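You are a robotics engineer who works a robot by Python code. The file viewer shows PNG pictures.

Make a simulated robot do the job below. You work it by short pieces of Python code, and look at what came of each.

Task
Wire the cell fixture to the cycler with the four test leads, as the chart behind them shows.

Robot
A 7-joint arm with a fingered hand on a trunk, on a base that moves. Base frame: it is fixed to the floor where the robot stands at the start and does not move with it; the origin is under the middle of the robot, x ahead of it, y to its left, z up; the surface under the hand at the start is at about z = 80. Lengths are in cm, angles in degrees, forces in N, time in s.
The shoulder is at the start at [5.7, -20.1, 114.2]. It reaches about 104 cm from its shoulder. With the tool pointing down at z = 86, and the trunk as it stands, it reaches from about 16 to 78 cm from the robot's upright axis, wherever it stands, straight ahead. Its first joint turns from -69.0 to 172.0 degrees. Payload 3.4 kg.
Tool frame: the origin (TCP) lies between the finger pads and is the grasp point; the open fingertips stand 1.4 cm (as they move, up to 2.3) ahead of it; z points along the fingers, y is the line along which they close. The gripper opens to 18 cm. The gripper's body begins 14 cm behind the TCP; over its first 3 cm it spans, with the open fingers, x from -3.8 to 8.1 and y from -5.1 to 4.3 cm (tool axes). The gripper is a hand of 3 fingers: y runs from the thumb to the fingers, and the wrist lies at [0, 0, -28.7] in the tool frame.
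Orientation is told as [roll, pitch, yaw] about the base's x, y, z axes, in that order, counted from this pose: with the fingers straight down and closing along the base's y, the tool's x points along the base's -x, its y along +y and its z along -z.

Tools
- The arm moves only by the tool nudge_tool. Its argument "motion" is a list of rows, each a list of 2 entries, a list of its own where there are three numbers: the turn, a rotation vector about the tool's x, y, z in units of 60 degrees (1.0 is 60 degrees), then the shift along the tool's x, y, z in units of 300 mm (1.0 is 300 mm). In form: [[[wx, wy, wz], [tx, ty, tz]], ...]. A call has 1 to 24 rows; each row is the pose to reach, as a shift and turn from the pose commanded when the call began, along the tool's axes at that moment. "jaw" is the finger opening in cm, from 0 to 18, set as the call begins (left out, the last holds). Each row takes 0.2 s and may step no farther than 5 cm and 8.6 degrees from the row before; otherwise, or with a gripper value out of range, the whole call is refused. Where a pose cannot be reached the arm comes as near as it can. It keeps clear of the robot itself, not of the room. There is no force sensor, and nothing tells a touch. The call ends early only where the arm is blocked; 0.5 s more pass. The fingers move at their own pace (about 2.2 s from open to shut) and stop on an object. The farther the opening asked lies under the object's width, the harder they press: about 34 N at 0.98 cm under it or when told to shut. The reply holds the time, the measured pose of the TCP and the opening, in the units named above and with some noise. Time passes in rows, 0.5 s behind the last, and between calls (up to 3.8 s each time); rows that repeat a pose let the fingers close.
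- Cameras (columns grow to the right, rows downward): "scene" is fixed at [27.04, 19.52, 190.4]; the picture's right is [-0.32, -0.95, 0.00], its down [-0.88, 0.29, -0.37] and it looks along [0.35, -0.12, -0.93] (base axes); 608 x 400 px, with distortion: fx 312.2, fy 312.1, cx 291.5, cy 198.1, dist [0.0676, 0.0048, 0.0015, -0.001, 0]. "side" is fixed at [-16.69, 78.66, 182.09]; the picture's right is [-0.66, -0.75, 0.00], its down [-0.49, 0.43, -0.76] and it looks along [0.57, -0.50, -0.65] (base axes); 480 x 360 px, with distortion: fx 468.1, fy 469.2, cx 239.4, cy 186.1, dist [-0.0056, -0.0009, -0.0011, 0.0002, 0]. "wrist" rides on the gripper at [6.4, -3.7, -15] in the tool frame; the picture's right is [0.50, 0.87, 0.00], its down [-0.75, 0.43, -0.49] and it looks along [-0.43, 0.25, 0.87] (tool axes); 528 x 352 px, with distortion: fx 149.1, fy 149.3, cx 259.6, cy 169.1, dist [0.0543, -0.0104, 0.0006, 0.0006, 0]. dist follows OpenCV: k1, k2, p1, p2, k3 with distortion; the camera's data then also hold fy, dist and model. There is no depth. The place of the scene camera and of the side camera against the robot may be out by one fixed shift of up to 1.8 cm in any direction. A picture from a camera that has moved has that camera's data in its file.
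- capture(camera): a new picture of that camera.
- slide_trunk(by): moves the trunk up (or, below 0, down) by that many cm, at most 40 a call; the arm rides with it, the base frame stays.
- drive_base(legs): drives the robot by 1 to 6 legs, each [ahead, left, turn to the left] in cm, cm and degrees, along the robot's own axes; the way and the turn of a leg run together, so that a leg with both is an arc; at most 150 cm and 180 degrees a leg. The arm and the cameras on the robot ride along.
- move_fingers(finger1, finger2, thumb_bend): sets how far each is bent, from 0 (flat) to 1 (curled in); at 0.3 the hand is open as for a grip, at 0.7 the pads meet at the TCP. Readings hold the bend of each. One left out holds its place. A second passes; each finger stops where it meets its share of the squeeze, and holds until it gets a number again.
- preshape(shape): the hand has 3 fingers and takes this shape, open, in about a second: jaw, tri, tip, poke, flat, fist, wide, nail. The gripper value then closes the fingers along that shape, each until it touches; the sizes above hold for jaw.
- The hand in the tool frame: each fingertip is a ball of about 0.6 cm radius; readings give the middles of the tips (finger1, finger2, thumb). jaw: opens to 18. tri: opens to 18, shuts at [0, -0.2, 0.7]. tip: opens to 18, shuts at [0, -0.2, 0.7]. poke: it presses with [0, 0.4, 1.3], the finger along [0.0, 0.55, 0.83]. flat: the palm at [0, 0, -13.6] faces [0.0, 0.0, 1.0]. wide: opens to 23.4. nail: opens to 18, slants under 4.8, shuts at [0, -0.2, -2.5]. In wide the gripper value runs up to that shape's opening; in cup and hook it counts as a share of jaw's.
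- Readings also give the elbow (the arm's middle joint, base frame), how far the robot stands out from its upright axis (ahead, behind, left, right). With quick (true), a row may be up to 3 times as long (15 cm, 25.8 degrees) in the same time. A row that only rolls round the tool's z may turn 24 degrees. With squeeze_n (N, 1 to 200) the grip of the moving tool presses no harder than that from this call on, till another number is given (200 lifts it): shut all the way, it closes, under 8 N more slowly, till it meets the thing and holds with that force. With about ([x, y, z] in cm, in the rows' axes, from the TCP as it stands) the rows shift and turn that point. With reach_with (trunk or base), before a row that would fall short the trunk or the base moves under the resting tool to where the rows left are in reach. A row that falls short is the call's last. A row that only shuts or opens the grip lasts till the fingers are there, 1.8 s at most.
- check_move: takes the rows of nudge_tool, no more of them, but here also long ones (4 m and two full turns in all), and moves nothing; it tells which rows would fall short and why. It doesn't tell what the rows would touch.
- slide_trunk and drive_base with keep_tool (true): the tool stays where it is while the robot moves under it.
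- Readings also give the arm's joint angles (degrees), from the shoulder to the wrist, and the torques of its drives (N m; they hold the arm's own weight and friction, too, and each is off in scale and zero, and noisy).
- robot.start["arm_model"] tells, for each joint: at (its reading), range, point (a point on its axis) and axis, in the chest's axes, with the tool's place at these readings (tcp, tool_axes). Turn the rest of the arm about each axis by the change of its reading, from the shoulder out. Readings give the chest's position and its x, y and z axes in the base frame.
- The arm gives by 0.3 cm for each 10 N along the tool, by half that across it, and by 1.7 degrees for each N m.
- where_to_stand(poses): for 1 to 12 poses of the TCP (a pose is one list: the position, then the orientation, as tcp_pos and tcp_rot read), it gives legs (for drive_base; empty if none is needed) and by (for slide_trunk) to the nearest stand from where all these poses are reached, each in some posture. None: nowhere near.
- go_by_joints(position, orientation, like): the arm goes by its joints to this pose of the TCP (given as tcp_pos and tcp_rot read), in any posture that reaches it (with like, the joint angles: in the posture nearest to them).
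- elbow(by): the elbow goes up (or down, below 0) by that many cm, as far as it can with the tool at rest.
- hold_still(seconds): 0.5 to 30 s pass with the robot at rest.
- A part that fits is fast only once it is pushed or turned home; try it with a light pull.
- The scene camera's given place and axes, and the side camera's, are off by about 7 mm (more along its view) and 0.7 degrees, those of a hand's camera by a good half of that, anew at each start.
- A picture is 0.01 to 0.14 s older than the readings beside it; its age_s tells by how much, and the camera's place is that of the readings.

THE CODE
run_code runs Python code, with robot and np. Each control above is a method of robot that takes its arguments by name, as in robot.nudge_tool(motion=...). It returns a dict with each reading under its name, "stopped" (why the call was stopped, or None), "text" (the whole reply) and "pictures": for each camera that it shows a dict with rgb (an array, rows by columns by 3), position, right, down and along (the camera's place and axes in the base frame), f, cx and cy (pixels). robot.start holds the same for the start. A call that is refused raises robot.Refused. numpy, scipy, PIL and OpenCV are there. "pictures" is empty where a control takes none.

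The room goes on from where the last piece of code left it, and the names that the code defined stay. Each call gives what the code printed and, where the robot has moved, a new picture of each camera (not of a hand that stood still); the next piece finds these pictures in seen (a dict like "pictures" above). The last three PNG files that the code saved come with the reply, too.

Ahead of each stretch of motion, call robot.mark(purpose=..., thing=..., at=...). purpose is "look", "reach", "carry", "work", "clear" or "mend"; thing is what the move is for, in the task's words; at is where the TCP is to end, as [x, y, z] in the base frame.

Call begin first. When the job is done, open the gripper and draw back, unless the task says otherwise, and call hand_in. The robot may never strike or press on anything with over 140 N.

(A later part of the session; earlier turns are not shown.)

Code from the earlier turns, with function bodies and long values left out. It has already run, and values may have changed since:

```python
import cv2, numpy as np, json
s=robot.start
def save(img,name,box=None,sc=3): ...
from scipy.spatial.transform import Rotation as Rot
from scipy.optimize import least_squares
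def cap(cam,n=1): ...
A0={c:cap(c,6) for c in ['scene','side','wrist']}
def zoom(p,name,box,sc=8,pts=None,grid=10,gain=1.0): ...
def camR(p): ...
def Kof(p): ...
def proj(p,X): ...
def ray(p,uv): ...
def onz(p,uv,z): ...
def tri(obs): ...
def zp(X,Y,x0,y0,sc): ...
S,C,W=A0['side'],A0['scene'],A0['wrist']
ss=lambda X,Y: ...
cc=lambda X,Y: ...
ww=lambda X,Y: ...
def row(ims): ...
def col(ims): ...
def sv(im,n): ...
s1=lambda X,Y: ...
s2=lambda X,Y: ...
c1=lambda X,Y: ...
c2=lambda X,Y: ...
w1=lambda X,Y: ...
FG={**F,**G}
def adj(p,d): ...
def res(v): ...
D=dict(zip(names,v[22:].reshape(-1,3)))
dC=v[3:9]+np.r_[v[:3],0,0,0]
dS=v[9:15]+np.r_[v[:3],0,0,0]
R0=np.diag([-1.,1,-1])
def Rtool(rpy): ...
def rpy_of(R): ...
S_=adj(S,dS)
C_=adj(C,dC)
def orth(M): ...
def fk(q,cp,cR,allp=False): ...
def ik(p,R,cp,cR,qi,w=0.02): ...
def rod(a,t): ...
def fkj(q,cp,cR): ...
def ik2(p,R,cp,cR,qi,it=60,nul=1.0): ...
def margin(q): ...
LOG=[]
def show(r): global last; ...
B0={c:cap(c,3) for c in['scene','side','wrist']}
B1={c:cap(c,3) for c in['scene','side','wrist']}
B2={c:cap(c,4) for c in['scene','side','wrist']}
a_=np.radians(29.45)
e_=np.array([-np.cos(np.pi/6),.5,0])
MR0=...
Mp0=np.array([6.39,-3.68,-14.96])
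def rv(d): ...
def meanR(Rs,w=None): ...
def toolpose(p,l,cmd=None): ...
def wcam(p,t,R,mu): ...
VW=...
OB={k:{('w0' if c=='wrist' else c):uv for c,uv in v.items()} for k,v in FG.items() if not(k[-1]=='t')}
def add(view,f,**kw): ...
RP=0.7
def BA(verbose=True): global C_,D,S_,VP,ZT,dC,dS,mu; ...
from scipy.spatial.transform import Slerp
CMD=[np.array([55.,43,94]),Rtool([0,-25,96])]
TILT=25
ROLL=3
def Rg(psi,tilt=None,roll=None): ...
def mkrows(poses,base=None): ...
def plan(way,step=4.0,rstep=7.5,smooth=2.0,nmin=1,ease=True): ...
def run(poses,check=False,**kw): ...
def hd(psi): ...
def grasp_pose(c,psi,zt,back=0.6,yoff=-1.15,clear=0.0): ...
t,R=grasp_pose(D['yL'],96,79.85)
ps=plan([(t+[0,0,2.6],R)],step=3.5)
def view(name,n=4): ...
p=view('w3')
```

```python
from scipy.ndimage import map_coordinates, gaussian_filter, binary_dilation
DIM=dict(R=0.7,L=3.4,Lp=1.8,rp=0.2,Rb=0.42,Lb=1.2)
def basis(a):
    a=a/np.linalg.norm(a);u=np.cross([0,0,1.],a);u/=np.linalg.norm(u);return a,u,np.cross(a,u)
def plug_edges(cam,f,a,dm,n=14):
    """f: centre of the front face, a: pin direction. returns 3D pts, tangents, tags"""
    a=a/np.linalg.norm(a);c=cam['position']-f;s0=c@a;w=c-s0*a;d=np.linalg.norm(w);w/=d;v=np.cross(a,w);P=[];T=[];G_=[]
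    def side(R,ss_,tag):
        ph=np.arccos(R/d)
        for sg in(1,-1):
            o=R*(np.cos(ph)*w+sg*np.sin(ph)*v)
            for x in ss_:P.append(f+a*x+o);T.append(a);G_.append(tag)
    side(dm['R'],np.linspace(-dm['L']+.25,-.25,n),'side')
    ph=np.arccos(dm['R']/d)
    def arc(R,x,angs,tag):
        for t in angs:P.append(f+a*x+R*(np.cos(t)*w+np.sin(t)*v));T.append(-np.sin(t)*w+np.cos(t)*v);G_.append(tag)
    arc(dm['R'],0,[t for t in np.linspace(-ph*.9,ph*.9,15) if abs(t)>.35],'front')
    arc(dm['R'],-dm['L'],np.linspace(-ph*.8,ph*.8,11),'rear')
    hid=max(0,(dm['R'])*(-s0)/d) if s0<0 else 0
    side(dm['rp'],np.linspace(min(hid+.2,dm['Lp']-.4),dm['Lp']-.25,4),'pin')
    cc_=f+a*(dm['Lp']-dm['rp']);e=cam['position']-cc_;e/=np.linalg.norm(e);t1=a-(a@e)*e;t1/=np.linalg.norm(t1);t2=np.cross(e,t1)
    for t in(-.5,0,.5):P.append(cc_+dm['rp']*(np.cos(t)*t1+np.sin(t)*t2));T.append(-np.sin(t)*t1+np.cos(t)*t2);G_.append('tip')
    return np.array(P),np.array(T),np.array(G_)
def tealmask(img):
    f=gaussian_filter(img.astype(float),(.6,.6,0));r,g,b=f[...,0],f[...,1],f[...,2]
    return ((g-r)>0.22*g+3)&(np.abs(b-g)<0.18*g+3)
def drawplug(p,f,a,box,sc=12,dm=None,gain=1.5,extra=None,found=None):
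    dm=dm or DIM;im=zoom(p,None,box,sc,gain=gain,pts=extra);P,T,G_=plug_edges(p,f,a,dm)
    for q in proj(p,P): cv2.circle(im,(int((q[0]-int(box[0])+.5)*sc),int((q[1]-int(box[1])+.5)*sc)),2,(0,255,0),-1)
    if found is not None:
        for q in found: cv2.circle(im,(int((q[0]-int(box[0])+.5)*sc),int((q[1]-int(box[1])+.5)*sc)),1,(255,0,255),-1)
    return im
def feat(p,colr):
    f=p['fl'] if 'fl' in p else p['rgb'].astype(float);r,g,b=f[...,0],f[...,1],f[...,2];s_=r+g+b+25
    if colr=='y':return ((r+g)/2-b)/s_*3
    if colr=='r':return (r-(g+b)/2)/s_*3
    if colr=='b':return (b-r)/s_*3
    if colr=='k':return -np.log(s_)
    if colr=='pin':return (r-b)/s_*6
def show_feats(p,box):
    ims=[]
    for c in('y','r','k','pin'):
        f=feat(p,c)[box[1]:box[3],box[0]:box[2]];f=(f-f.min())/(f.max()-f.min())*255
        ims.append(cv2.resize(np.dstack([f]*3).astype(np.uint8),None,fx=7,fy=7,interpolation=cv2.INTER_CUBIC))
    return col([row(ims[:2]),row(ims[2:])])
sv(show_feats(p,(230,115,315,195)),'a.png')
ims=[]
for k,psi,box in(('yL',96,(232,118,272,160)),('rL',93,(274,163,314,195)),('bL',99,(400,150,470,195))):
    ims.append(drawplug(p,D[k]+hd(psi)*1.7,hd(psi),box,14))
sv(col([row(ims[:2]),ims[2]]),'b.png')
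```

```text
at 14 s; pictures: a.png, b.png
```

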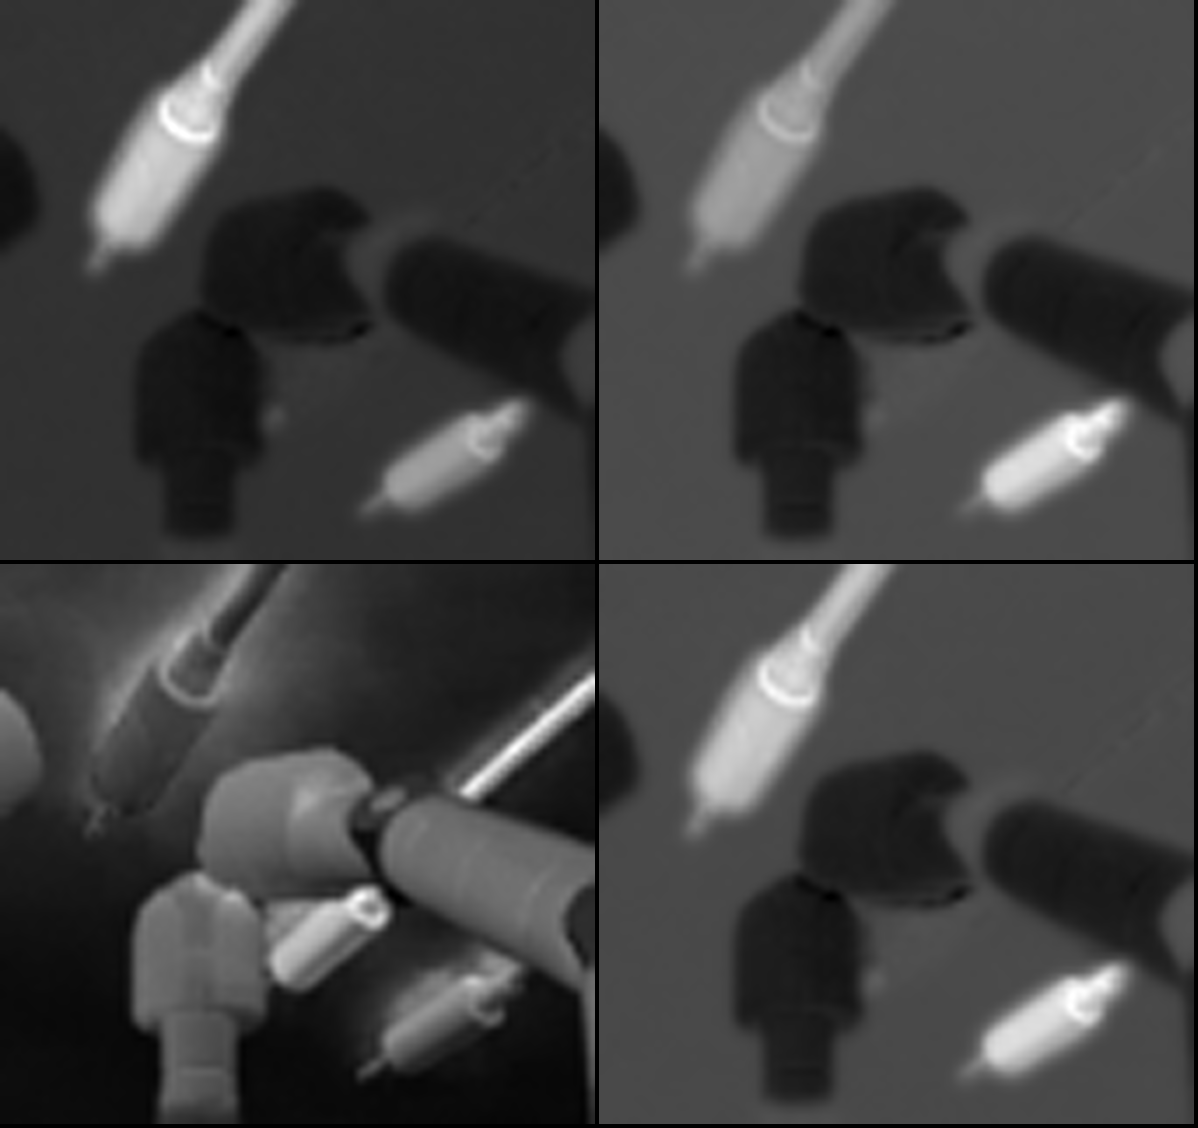

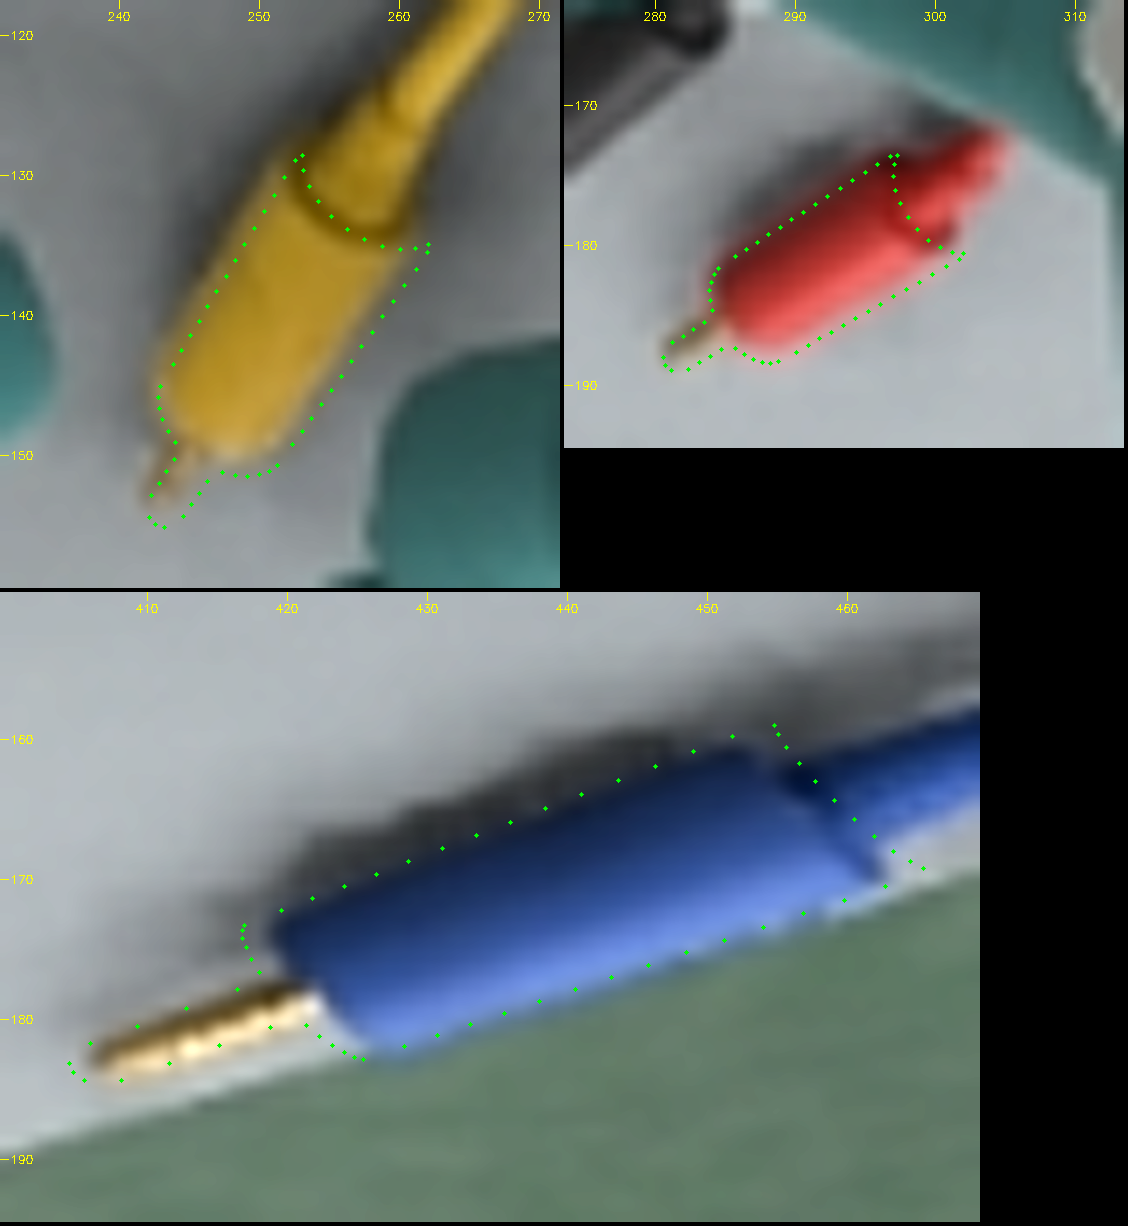

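```python
def find_edges(p,f,a,dm,colr,rad=2.5,useteal=True,tags=None):
    P,T,G_=plug_edges(p,f,a,dm);uv=proj(p,P);tv=proj(p,P+T*.02)-uv;tv/=np.linalg.norm(tv,axis=1)[:,None];nv=np.c_[-tv[:,1],tv[:,0]]
    a=a/np.linalg.norm(a);sx=(P-f)@a;inner=f+np.outer(np.where(G_=='front',-.6,np.where(G_=='rear',-dm['L']+.8,np.where(G_=='tip',dm['Lp']-.6,sx))),a)
    inner=np.where(((G_=='front')|(G_=='rear'))[:,None],P+np.outer(np.where(G_=='front',-.5,.5),a),inner)
    nv*=np.sign(((uv-proj(p,inner))*nv).sum(1))[:,None]
    key='F'+colr
    if key not in p: p[key]=feat(p,colr);p['Fpin']=feat(p,'pin');p['Flum']=-feat(p,'k');p['teal']=tealmask(p['fl']).astype(float)
    ts=np.arange(-rad-1,rad+1.01,.125);out=np.full(len(P),np.nan);st=np.zeros(len(P))
    for i in range(len(P)):
        if tags and G_[i] not in tags: continue
        im=p['Fpin'] if G_[i] in('pin','tip') else p['Flum'] if G_[i]=='rear' else p[key]
        xy=uv[i]+ts[:,None]*nv[i]
        if xy[:,0].min()<1 or xy[:,0].max()>526 or xy[:,1].min()<1 or xy[:,1].max()>350: continue
        if useteal:
            m=map_coordinates(p['teal'],[xy[:,1],xy[:,0]],order=1)
            if m[np.abs(ts)<2.1].max()>.3: continue
        pr=np.mean([map_coordinates(im,[xy[:,1]+o*tv[i,1],xy[:,0]+o*tv[i,0]],order=1) for o in(-.5,0,.5)],0)
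        g=-np.gradient(gaussian_filter(pr,4),.125);gw=g*np.exp(-.5*(ts/(rad*1.0))**2);gw[np.abs(ts)>rad]=-9;j=np.argmax(gw)
        while 0<j<len(ts)-1 and max(g[j-1],g[j+1])>g[j]: j+=1 if g[j+1]>g[j-1] else -1
        if abs(ts[j])>rad or g[j]<0.02: continue
        out[i]=ts[j]+.125*.5*(g[j-1]-g[j+1])/(g[j-1]-2*g[j]+g[j+1]-1e-12);st[i]=g[j]
    ok=~np.isnan(out)
    return ok,uv+np.nan_to_num(out)[:,None]*nv,nv,G_
def fit_plug(items,x0,model,prior,iters=(3,2,1.5,1.5),tags=None):
    """items: list of (cam,colr); model(x,i)->(f,a,dm)"""
    x=np.array(x0,float)
    for rad in iters:
        E=[find_edges(p,*model(x,i),c,rad,tags=tags) for i,(p,c) in enumerate(items)]
        def res(x):
            r=[prior(x)]
            for i,((p,c),(ok,e,nv,G_)) in enumerate(zip(items,E)):
                uv=proj(p,plug_edges(p,*model(x,i))[0]);r.append((((uv-e)*nv).sum(1)/np.where(G_=='rear',.5,.35))[ok])
            return np.concatenate(r)
        o=least_squares(res,x,loss='soft_l1',f_scale=1.0,diff_step=None,x_scale=1.0);x=o.x
    sd=np.sqrt(np.diag(np.linalg.pinv(o.jac.T@o.jac)))
    return x,sd,E,o
p3=p;p2=wcam(VW['w2'][0],*VP['w2'],mu)
items=[(p3,'y'),(p3,'r'),(p3,'b'),(p2,'y'),(p2,'b')];idx=[0,1,2,0,2]
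def model(x,i):
    j=idx[i];dm=dict(DIM,R=x[0],L=x[1],Lp=x[2],rp=x[3]);c=np.r_[x[5+3*j:7+3*j],x[4]];a=hd(x[7+3*j])
    if i>=3:c=c+x[14:17]
    return c+a*dm['L']/2,a,dm
x0=np.r_[.65,3.2,1.8,.2,80.4,D['yL'][:2],96,D['rL'][:2],93,D['bL'][:2],99,0,0,0]
x,sd,E,o=fit_plug(items,x0,model,lambda x:np.r_[x[14:17]/.08,(x[4]-80.45)/.3])
print(x,sd)
ims=[]
for i,box in enumerate(((232,118,272,160),(274,163,314,195),(400,150,470,195),(240,105,272,140),(355,130,405,165))):
    f,a,dm=model(x,i);ims.append(drawplug(items[i][0],f,a,box,12,dm,found=E[i][1][E[i][0]]))
sv(col([row([ims[0],ims[1],ims[3]]),row([ims[2],ims[4]])]),'a.png')
```

```text
[ 0.679  2.901  1.733  0.233 80.647 55.677 48.091 96.386 45.754 51.231 93.296 35.703 37.667 98.579 -0.078 -0.03  -0.031] [0.008 0.03  0.03  0.011 0.12  0.037 0.107 0.374 0.12  0.136 0.644 0.201 0.022 0.552 0.022 0.038 0.078]
at 14 s; pictures: a.png
```

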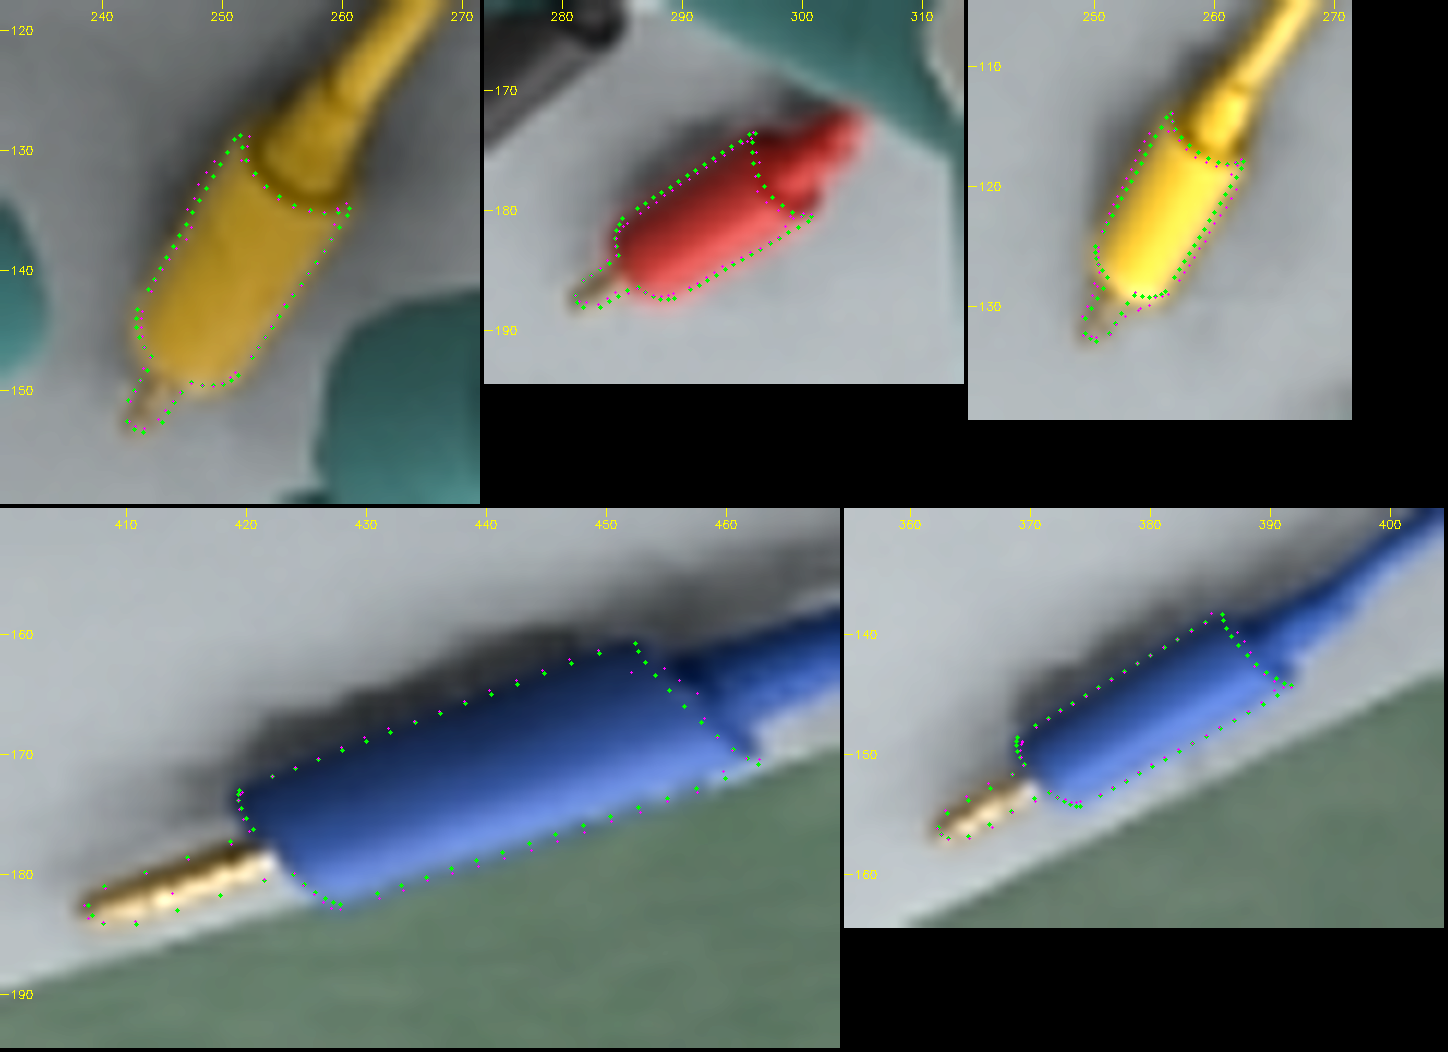

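```python
DIM.update(R=0.68,L=2.95,Lp=1.75,rp=0.22)
n2=np.array([.5,np.cos(np.pi/6),0])
def inplane(cam,uv,t,R,off):
    o=R.T@(cam['position']-t);d=R.T@ray(cam,uv);X=o+d*(off-o@n2)/(d@n2);return round(X@e_,2),round(X[2],2)
t,R=VP['w0'];print('open',[inplane(S_,zp(*xy,310,0,8),t,R,o) for xy,o in(((236,579),.7),((168,709),.55),((400,415),.7),((134,785),0))])
t,R=VP['w0b'];print('.67',[inplane(S_,zp(*xy,330,10,8),t,R,o) for xy,o in(((139,539),.7),((168,684),.55),((242,335),.7),((210,755),0))])
t,R=VP['w1'];print('.67',[inplane(S_,zp(*xy,220,10,6),t,R,o) for xy,o in(((386,664),.7),((423,778),.55),((455,510),.7),((462,832),0))])
t,R=VW['w3'][1:]
for xy in((204,243),(232,397)):
    pass
print('tips in side',proj(S_,np.array(last['fingertips'])@R.T+t))
print(x[5:8],(np.r_[x[5:7],x[4]]-t)@R)
```

```text
open [(np.float64(7.87), np.float64(-7.93)), (np.float64(9.42), np.float64(-2.99)), (np.float64(3.76), np.float64(-14.01)), (np.float64(10.23), np.float64(0.28))]
.67 [(np.float64(5.79), np.float64(-6.9)), (np.float64(4.14), np.float64(-1.95)), (np.float64(3.75), np.float64(-14.01)), (np.float64(2.44), np.float64(0.68))]
.67 [(np.float64(5.68), np.float64(-6.9)), (np.float64(3.98), np.float64(-2.08)), (np.float64(3.62), np.float64(-13.66)), (np.float64(2.4), np.float64(0.45))]
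tips in side [[151.564 288.212]
 [147.887 289.968]
 [140.058 281.321]]
[55.677 48.091 96.386] [ 1.037 -1.535  3.432]
at 14 s; pictures: none, as the robot has not moved
```

```python
def toolcam(p,m=None): return wcam(p,np.zeros(3),np.eye(3),mu if m is None else m)
tc=toolcam(p3)
for r_,z_ in((0.74,.72),(3.15,-2),(5.3,-6.9),(4.4,-10.5)): print(proj(tc,e_*r_+[0,0,z_]))
m=p3['teal'];g=p3['fl']
for v_ in(161,165,170,176,184,205,225,260,280,300):
    rowf=(g[v_,235:281,1]-g[v_,235:281,0])/(g[v_,235:281].sum(1)+25);gr=np.gradient(gaussian_filter(rowf,.7));i=np.argmax(gr[:22]);j=22+np.argmin(gr[22:40])
    sub=lambda k:k+.5*(gr[k-1]-gr[k+1])/(gr[k-1]-2*gr[k]+gr[k+1])
    print(v_,round(235+(sub(i)+sub(j))/2,2),round(sub(j)-sub(i),2))
```

```text
[[258.351 165.215]]
[[258.429 195.819]]
[[258.36  251.084]]
[[257.852 298.365]]
161 258.55 10.22
165 257.9 16.82
170 258.01 18.22
176 257.95 18.17
184 257.99 10.02
205 257.93 11.73
225 257.88 12.96
260 257.65 18.37
280 257.43 20.76
300 257.13 23.73
at 14 s; pictures: none, as the robot has not moved
```

```python
import inspect
RP=0.67
for i,(k,vn) in enumerate((('yL','w3'),('rL','w3'),('bL','w3'),('yL','w2'),('bL','w2'))):
    f,a,dm=model(x,i);OB[k][vn]=proj(items[i][0],f-a*dm['L']/2)[0]
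FPTS=np.array([e_*r_+[0,0,z_] for r_,z_ in((0.74,.72),(3.15,-2),(5.3,-6.9),(4.4,-10.5))])
def extra_res(m,Dd,zt):
    uv=proj(toolcam(A0['wrist'],m),FPTS);uo=proj(toolcam(A0['wrist'],m),e_*9.63+[0,0,.68])[0]
    r=[(uv[:,0]-[258.0,257.95,257.7,257.15])/.2,[(uv[0,1]-164.2)/.6,(uo[1]-217.3)/.6]]
    r.append([(Dd['I+'][2]-Dd['1'][2])/.1,(np.linalg.norm(Dd['I+']-Dd['I-'])-np.linalg.norm(Dd['1']-Dd['4']))/.03])
    return np.concatenate([np.ravel(a) for a in r])
def BA(verbose=True):
    global mu,D,ZT,C_,S_,VP
    names=[k for k in OB if len(OB[k])>1];used={c for k in names for c in OB[k]};vn=[n for n in VW if n in used];nv=len(vn)
    def getc(v):
        sh=v[:3];cams={'scene':adj(C,v[3:9]+np.r_[sh,0,0,0]),'side':adj(S,v[9:15]+np.r_[sh,0,0,0])};tp={}
        for i,n in enumerate(vn):
            d=v[22+6*i:28+6*i];p,t,R=VW[n];tp[n]=(t+d[:3],rv(d[3:])@R);cams[n]=wcam(p,*tp[n],v[15:21])
        return cams,tp
    v0=np.r_[np.zeros(15),mu,ZT,np.zeros(6*nv)];cams,_=getc(v0)
    X0=np.array([D[k] if k in D else tri([(cams[c],uv) for c,uv in OB[k].items()])[0] for k in names])
    per={c:[(i,OB[k][c]) for i,k in enumerate(names) if c in OB[k]] for c in cams}
    per={c:(np.array([a for a,b in l]),np.array([b for a,b in l]),np.array([.7 if names[a][:2] in('cy','fx') else .4 if c in('scene','side') else .25 for a,b in l])) for c,l in per.items() if l}
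    def res(v):
        cams,_=getc(v);zt=v[21];X=v[22+6*nv:].reshape(-1,3);Dd=dict(zip(names,X))
        r=[v[:3]/1.0,v[3:6]/.5,v[6:9]/.45,v[9:12]/.5,v[12:15]/.45,v[15:18]/.25,v[18:21]/.3,[(zt-ZTP[0])/ZTP[1]],v[22:22+6*nv].reshape(-1,6)/np.r_[.06,.06,.06,.1,.1,.1],extra_res(v[15:21],Dd,zt)]
        for c,(ii,uv,sg) in per.items(): r.append((proj(cams[c],X[ii])-uv)/sg[:,None])
        for k in names:
            if k[0] in 'ykrb' and k[1] in 'LR': r.append([(Dd[k][2]-zt-RP)/.03])
            if k[2:3]=='B': r.append([(Dd[k][2]-zt)/.3])
        for grp in (['I+','V+','V-','I-'],list('1234')):
            for a in grp[1:]: r.append([(Dd[a][2]-Dd[grp[0]][2])/.01])
            r.append((Dd[grp[0]]-2*Dd[grp[1]]+Dd[grp[2]])/.01);r.append((Dd[grp[1]]-2*Dd[grp[2]]+Dd[grp[3]])/.01)
        for a,b in(('cyBL','cyTL'),('cyBR','cyTR'),('fxBL','fxTL'),('fxBR','fxTR'),('dspB','dspT')): r.append((Dd[a]-Dd[b])[:2]/.1)
        return np.concatenate([np.ravel(x) for x in r])
    o=least_squares(res,np.r_[v0,X0.ravel()],loss='soft_l1',f_scale=2,max_nfev=15);v=o.x
    sd=np.sqrt(np.diag(np.linalg.inv(o.jac.T@o.jac)))
    cams,VP=getc(v);mu=v[15:21];ZT=v[21];C_=cams['scene'];S_=cams['side'];D.update(dict(zip(names,v[22+6*nv:].reshape(-1,3))))
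    print('cost',o.cost,'mu',mu,'sd',sd[15:22],'ZT',ZT)
    if verbose:
        for k in names:
            if k[:2] not in('cy','fx','ds'):print(k,D[k],{c:(proj(cams[c],D[k])[0]-uv).round(1).tolist() for c,uv in OB[k].items() if c not in('scene','side','w0','w0b')})
    for a,b in(('I+','I-'),('1','4'),('cyBL','cyBR'),('fxBL','fxBR')):
        d=D[a]-D[b];print(a,b,np.linalg.norm(d)/3,np.degrees(np.arctan2(d[1],d[0]))-90)
    return cams
ZTP=(80,.3)
cams=BA();print(VP['w3'][0]-VW['w3'][1])
```

```text
cost 32.312147004582584 mu [ 0.194  0.153 -0.225  0.133  0.176  0.312] sd [0.082 0.036 0.114 0.082 0.117 0.142 0.118] ZT 79.89899786649252
I+ [74.658 41.258 85.141] {'w1': [0.1, 0.1]}
V+ [74.992 35.728 85.141] {'w1': [0.0, -0.2]}
V- [75.326 30.198 85.141] {}
I- [75.66  24.667 85.141] {'w1': [0.0, -0.0]}
1 [78.438  4.557 85.081] {'w1': [-0.1, -0.1]}
2 [76.344 -0.573 85.081] {'w1': [0.2, 0.1]}
3 [74.25  -5.702 85.081] {'w1': [0.0, -0.2]}
4 [ 72.156 -10.831  85.081] {}
yL [55.517 48.294 80.562] {'w1': [-0.5, -0.0], 'w2': [-0.1, 0.2], 'w3': [0.1, 0.0]}
kL [49.569 50.726 80.566] {}
rL [45.434 51.49  80.56 ] {'w3': [-0.0, 0.1]}
bL [35.414 37.669 80.58 ] {'w1': [0.1, -0.1], 'w2': [0.0, 0.0], 'w3': [-0.0, -0.1]}
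yR [ 63.535 -23.472  80.569] {'w1': [0.1, 0.1]}
kR [ 55.557 -18.141  80.563] {'w1': [-0.2, -0.1]}
rR [ 50.353 -20.462  80.576] {'w1': [0.2, 0.1]}
bR [ 46.394 -30.65   80.564] {'w1': [-0.1, -0.0]}
I+ I- 5.540279131390185 3.4553252650961355
1 4 5.540397519829164 -22.206798659355357
cyBL cyBR 9.937690383272857 4.033907876399155
fxBL fxBR 8.616218047676918 -22.063084834189695
[-0.024  0.011 -0.018]
at 14 s; pictures: none, as the robot has not moved
```

```python
TILT=29;ROLL=3.3
def grasp_pose(c,psi,zt,back=0.45,yoff=-1.15,clear=0.0):
    R=Rg(psi);g=np.array(c,float)-hd(psi)*back
    t=g-R@np.array([0,yoff,0.72])
    low=min((R@np.array(b))[2] for b in([.63,.35,.68],[0,-3.6,.78]))
    t[2]=zt+0.62+clear-low
    return t,R
t,R=grasp_pose(D['yL'],96.3,79.92);off=VP['w3'][0]-CMD[0];print(t,off)
tc_=t-off
r=run(plan([(tc_+[0,0,1.3],R),(tc_,R)],step=1.3,rstep=4,smooth=.4))
p=view('w4')
def fit_on_table(p,colr,c0,psi,z,iters=(4,2.5,1.5,1.5)):
    def model(x,i): a=hd(x[2]);return np.r_[x[:2],z]+a*DIM['L']/2,a,DIM
    x,sd,E,o=fit_plug([(p,colr)],np.r_[c0[:2],psi],model,lambda x:np.r_[(x[:2]-c0[:2])/2,(x[2]-psi)/10],iters)
    f,a,_=model(x,0);c=np.r_[x[:2],z];u=proj(p,c)[0]
    print('plug',x,'sd',sd,'n',E[0][0].sum(),'cost',round(o.cost,1))
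    return c,x[2],drawplug(p,f,a,(u[0]-35,u[1]-30,u[0]+35,u[1]+35),12,found=E[0][1][E[0][0]])
c,psi,im=fit_on_table(p,'y',D['yL'],96.3,ZT+RP);sv(im,'a.png')
t4,R4=VW['w4'][1:];print('plug in tool',(c-t4)@R4)
zoom(cap('side',3),'b.png',(115,250,205,330),10)
```

```text
[54.499 47.378 81.428] [-0.064  0.048  0.254]
{'stopped': None, 'time_s': 15.0, 'tcp_pos': [54.66, 47.51, 81.6], 'tcp_rot': [3.4, -29.1, 94.5], 'grip_width': 2.35, 'bend': [0.7, 0.7, 0.57], 'fingertips': [[0.5, 0.28, 0.7], [-0.57, 0.35, 0.74], [0.03, -3.52, 0.71]], 'joint angles': [85.0, 11.6, -83.6, 90.6, 90.3, -67.4, -109.8], 'robot x, y, heading': [-3.03, 26.04, 0.0], 'chest position': [1.0, 25.8, 114.35]}
cmd [54.564 47.33  81.174] [  3.772 -28.947  94.472] err [0.096 0.18  0.426] [-0.372 -0.153  0.028] tq [20.33, -0.58, 5.73, 0.71, -0.75, -0.38, -0.02]
w4 pose [54.739 47.444 81.599] [  3.413 -29.085  94.51 ] vs cmd [0.176 0.114 0.425]
plug [55.596 48.155 95.062] sd [0.012 0.031 0.418] n 49 cost 31.0
plug in tool [-0.06  -0.981  1.155]
at 15 s; pictures: scene, wrist, side, a.png, b.png
```

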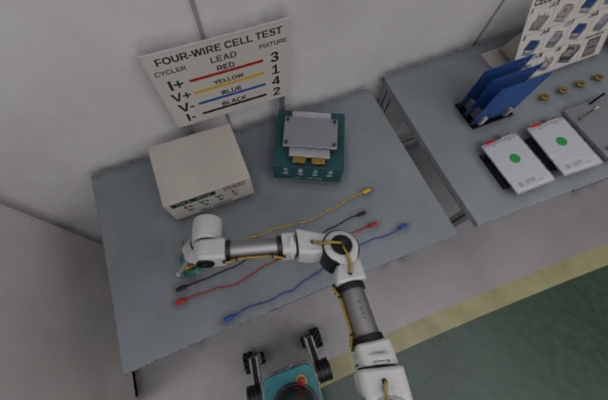

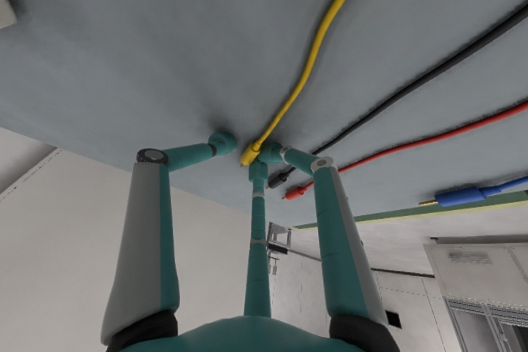

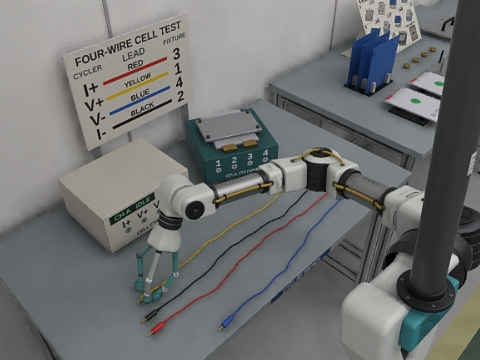

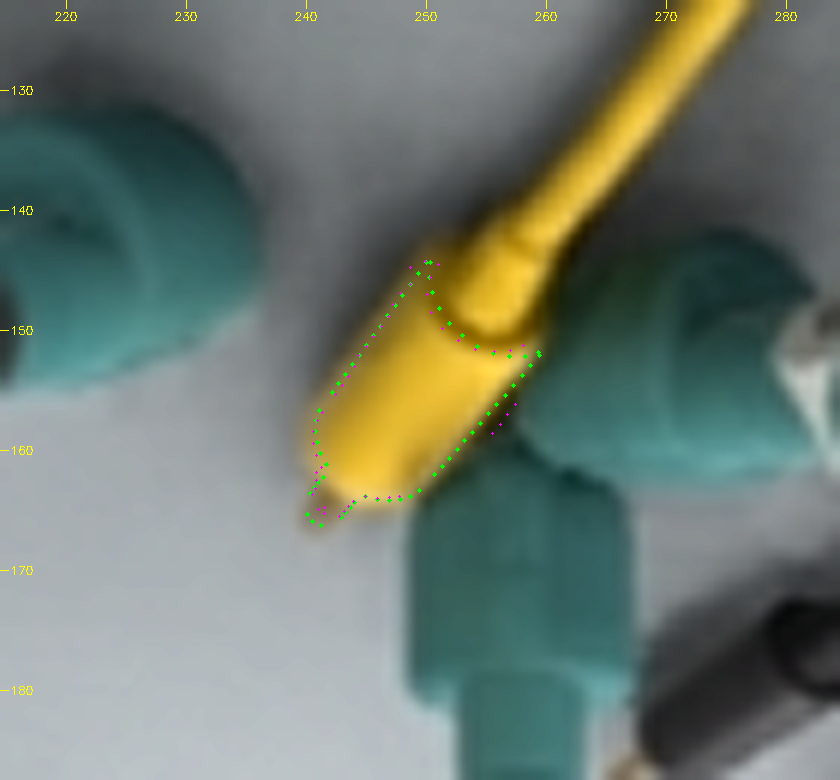

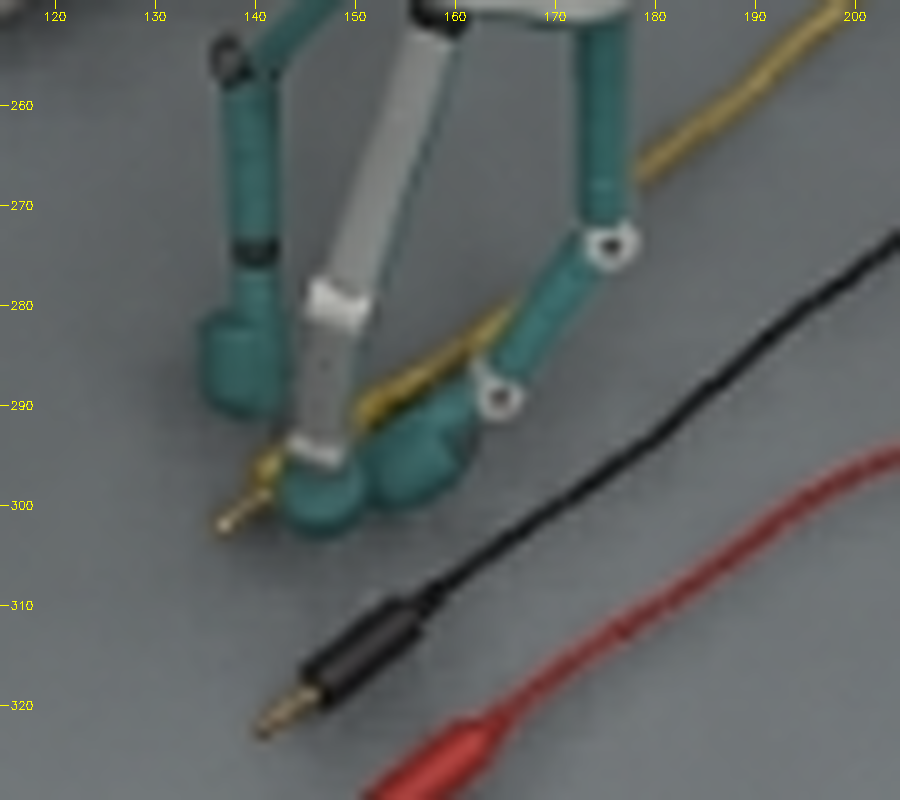

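```python
p4=p;ims=[]
PSI=dict(yL=96.3,kL=95.2,rL=93.3,bL=98.6,yR=-83.6,kR=-84.9,rR=-85,bR=-80.7)
p3=wcam(VW['w3'][0],*VP['w3'],mu)
for k,pp,vn in(('yL',p4,'w4'),('rL',p4,'w4'),('bL',p4,'w4'),('kL',p4,'w4'),('kL',p3,'w3')):
    c,psi,im=fit_on_table(pp,k[0],D[k],PSI[k],ZT+RP);OB[k][vn]=proj(pp,c)[0];ims.append(cv2.resize(im,None,fx=.6,fy=.6))
sv(col([row(ims[1:3]),row(ims[3:5])]),'a.png')
cams=BA()
t4,R4=VP['w4'];print(t4);u=(D['yL']-t4)@R4;print('plug in tool',u,(u-[0,0,.72])@[-.875,0,.485])
```

```text
plug [55.596 48.155 95.062] sd [0.012 0.031 0.418] n 49 cost 31.0
plug [45.601 51.431 93.93 ] sd [0.022 0.032 0.649] n 62 cost 23.8
plug [35.383 37.661 98.13 ] sd [0.026 0.011 0.761] n 57 cost 37.2
plug [49.716 50.638 94.307] sd [0.016 0.029 0.514] n 60 cost 22.2
plug [49.609 50.699 97.148] sd [0.018 0.036 0.796] n 35 cost 9.4
cost 34.522528895027804 mu [ 0.179  0.156 -0.202  0.145  0.16   0.276] sd [0.08  0.035 0.113 0.082 0.114 0.138 0.107] ZT 79.8602320042594
I+ [74.676 41.29  85.109] {'w1': [0.1, 0.1]}
V+ [75.013 35.759 85.109] {'w1': [0.0, -0.2]}
V- [75.349 30.228 85.109] {}
I- [75.686 24.696 85.108] {'w1': [0.0, -0.0]}
1 [78.475  4.581 85.049] {'w1': [-0.1, -0.1]}
2 [76.383 -0.552 85.049] {'w1': [0.2, 0.1]}
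3 [74.291 -5.683 85.049] {'w1': [0.0, -0.2]}
4 [ 72.199 -10.815  85.049] {}
yL [55.526 48.311 80.517] {'w1': [-0.5, -0.0], 'w2': [-0.1, 0.1], 'w3': [0.2, -0.0], 'w4': [-0.1, 0.1]}
kL [49.616 50.746 80.524] {'w4': [0.1, 0.0], 'w3': [-0.1, 0.0]}
rL [45.467 51.527 80.521] {'w3': [-0.2, 0.1], 'w4': [0.2, 0.1]}
bL [35.417 37.68  80.552] {'w1': [0.1, -0.1], 'w2': [0.0, 0.1], 'w3': [0.0, -0.1], 'w4': [-0.0, -0.1]}
yR [ 63.584 -23.468  80.531] {'w1': [0.1, 0.1]}
kR [ 55.6   -18.137  80.524] {'w1': [-0.2, -0.1]}
rR [ 50.395 -20.462  80.538] {'w1': [0.2, 0.1]}
bR [ 46.439 -30.656  80.526] {'w1': [-0.1, -0.0]}
I+ I- 5.5416161816688545 3.481435581843769
1 4 5.541759533771802 -22.178045549946447
cyBL cyBR 9.939973275633434 4.059694048134858
fxBL fxBR 8.618840896170473 -22.036497602341555
[54.703 47.467 81.615]
plug in tool [-0.143 -0.964  1.282] 0.39809078651935936
at 15 s; pictures: a.png
```

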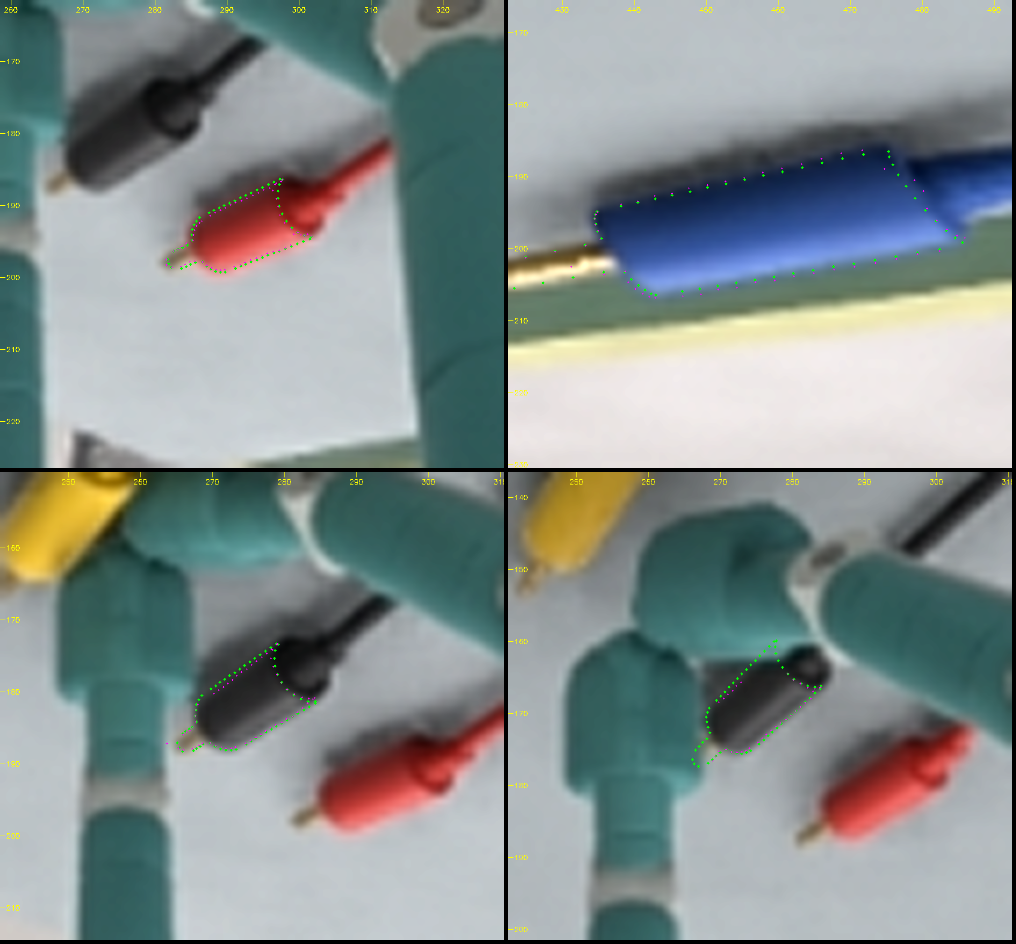

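```python
r=run([(CMD[0]-hd(96)*0.22+[0,0,0.12],CMD[1])])
r=show(robot.move_fingers(finger1=0.70,finger2=0.70,thumb_bend=0.72));print(r['joint torques'])
p=view('w5')
c,psi,im=fit_on_table(p,'y',D['yL'],96.3,ZT+RP);sv(im,'a.png')
t5,R5=VW['w5'][1:];print('plug in tool',(c-t5)@R5)
zoom(cap('side',3),'b.png',(115,250,205,330),10)
```

```text
{'stopped': None, 'time_s': 15.8, 'tcp_pos': [54.66, 47.1, 81.57], 'tcp_rot': [3.5, -29.1, 94.5], 'grip_width': 2.43, 'bend': [0.7, 0.7, 0.57], 'fingertips': [[0.5, 0.28, 0.7], [-0.57, 0.35, 0.74], [0.04, -3.54, 0.72]], 'joint angles': [85.0, 11.9, -83.5, 90.8, 90.4, -67.5, -110.0], 'robot x, y, heading': [-3.04, 26.04, 0.0], 'chest position': [1.02, 25.83, 114.34]}
cmd [54.587 47.112 81.294] [  3.772 -28.947  94.472] err [ 0.073 -0.012  0.276] [-0.272 -0.153  0.028] tq [21.6, -0.31, 6.8, 1.52, -0.52, -0.49, 0.06]
{'stopped': None, 'time_s': 17.1, 'tcp_pos': [54.43, 47.14, 81.84], 'tcp_rot': [3.5, -29.0, 94.5], 'grip_width': 0.68, 'bend': [0.7, 0.69, 0.68], 'fingertips': [[0.4, 0.25, 0.95], [-0.8, 0.08, 0.85], [-0.02, -1.82, 1.01]], 'joint angles': [85.1, 12.0, -83.4, 91.0, 90.6, -67.6, -109.8], 'robot x, y, heading': [-3.03, 26.04, 0.0], 'chest position': [0.95, 25.77, 114.35]}
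[21.24, -0.88, 6.05, 0.22, -1.16, -0.09, -0.04]
w5 pose [54.497 47.16  81.79 ] [  3.517 -29.063  94.505] vs cmd [-0.09   0.048  0.496]
plug [55.175 48.319 93.323] sd [0.028 0.03  0.67 ] n 24 cost 9.6
plug in tool [-0.352 -0.866  1.586]
at 17 s; pictures: scene, wrist, side, a.png, b.png
```

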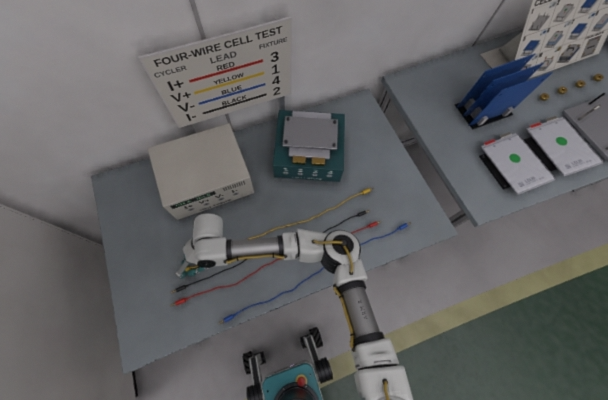

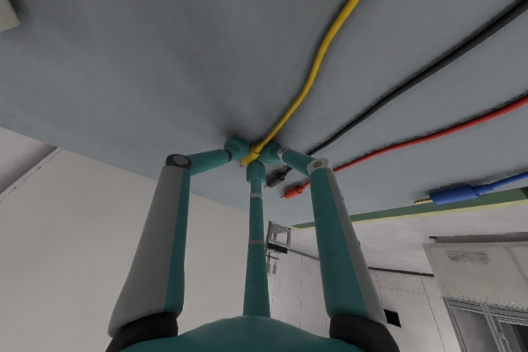

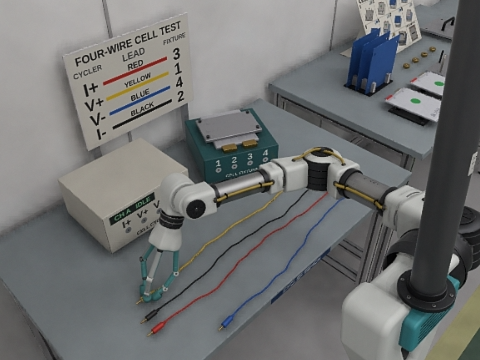

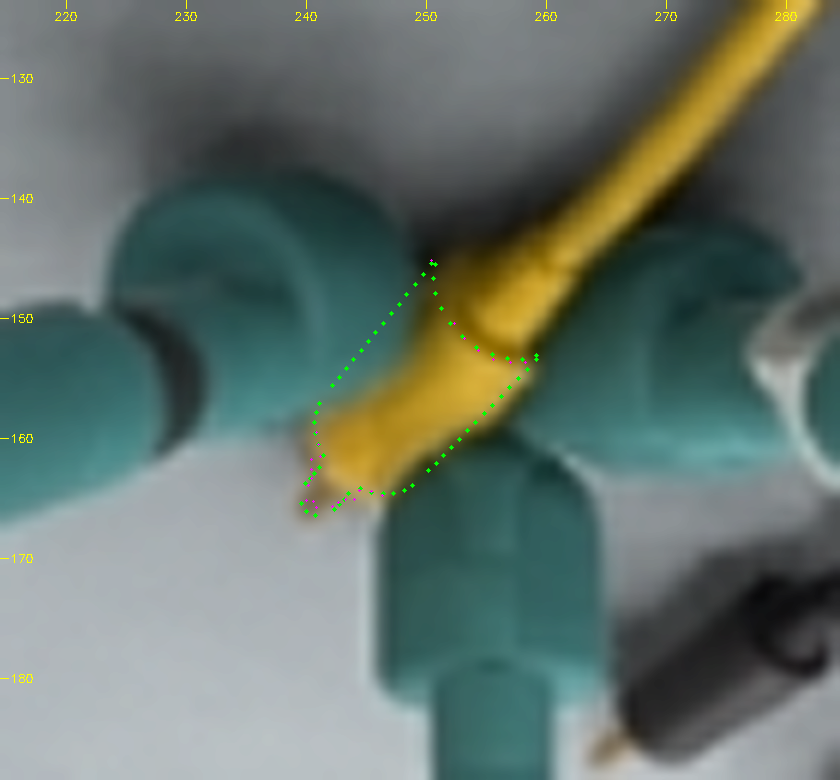

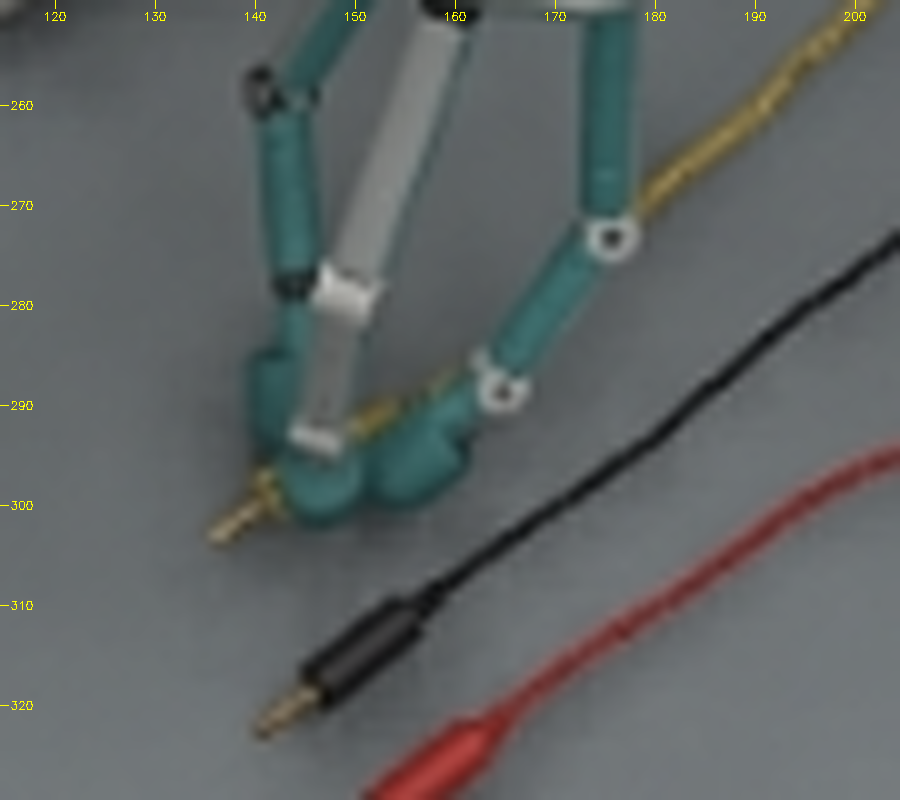

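```python
robot.mark(purpose='carry',thing='yellow lead plug to cycler V+',at=[69.5,36,86])
b=CMD[0].copy();R=CMD[1]
r=run([(b+[0,0,z],R) for z in(.6,1.3,2.2,3.6,5.0,5.8)])
p=view('w6')
zoom(p,'a.png',(215,125,290,190),12,gain=1.5)
ps_=cap('side',3);pc_=cap('scene',3)
zoom(ps_,'b.png',(110,240,200,320),10)
zoom(pc_,'c.png',(150,230,230,300),10)
```

```text
{'stopped': None, 'time_s': 18.9, 'tcp_pos': [54.4, 47.29, 87.04], 'tcp_rot': [3.8, -28.8, 94.2], 'grip_width': 0.68, 'bend': [0.71, 0.7, 0.67], 'fingertips': [[0.36, -0.06, 0.77], [-0.94, -0.16, 0.72], [-0.05, -2.11, 1.14]], 'joint angles': [89.1, 12.0, -80.8, 91.9, 94.0, -71.2, -107.9], 'robot x, y, heading': [-3.03, 26.04, 0.0], 'chest position': [1.1, 25.96, 114.4]}
cmd [54.587 47.112 87.094] [  3.772 -28.947  94.472] err [-0.187  0.178 -0.054] [ 0.028  0.147 -0.272] tq [25.13, -1.92, 9.38, 0.73, -0.65, 0.51, -0.05]
w6 pose [54.523 47.277 86.961] [  3.798 -28.853  94.225] vs cmd [-0.064  0.166 -0.132]
at 19 s; pictures: scene, wrist, side, a.png, b.png, c.png
```

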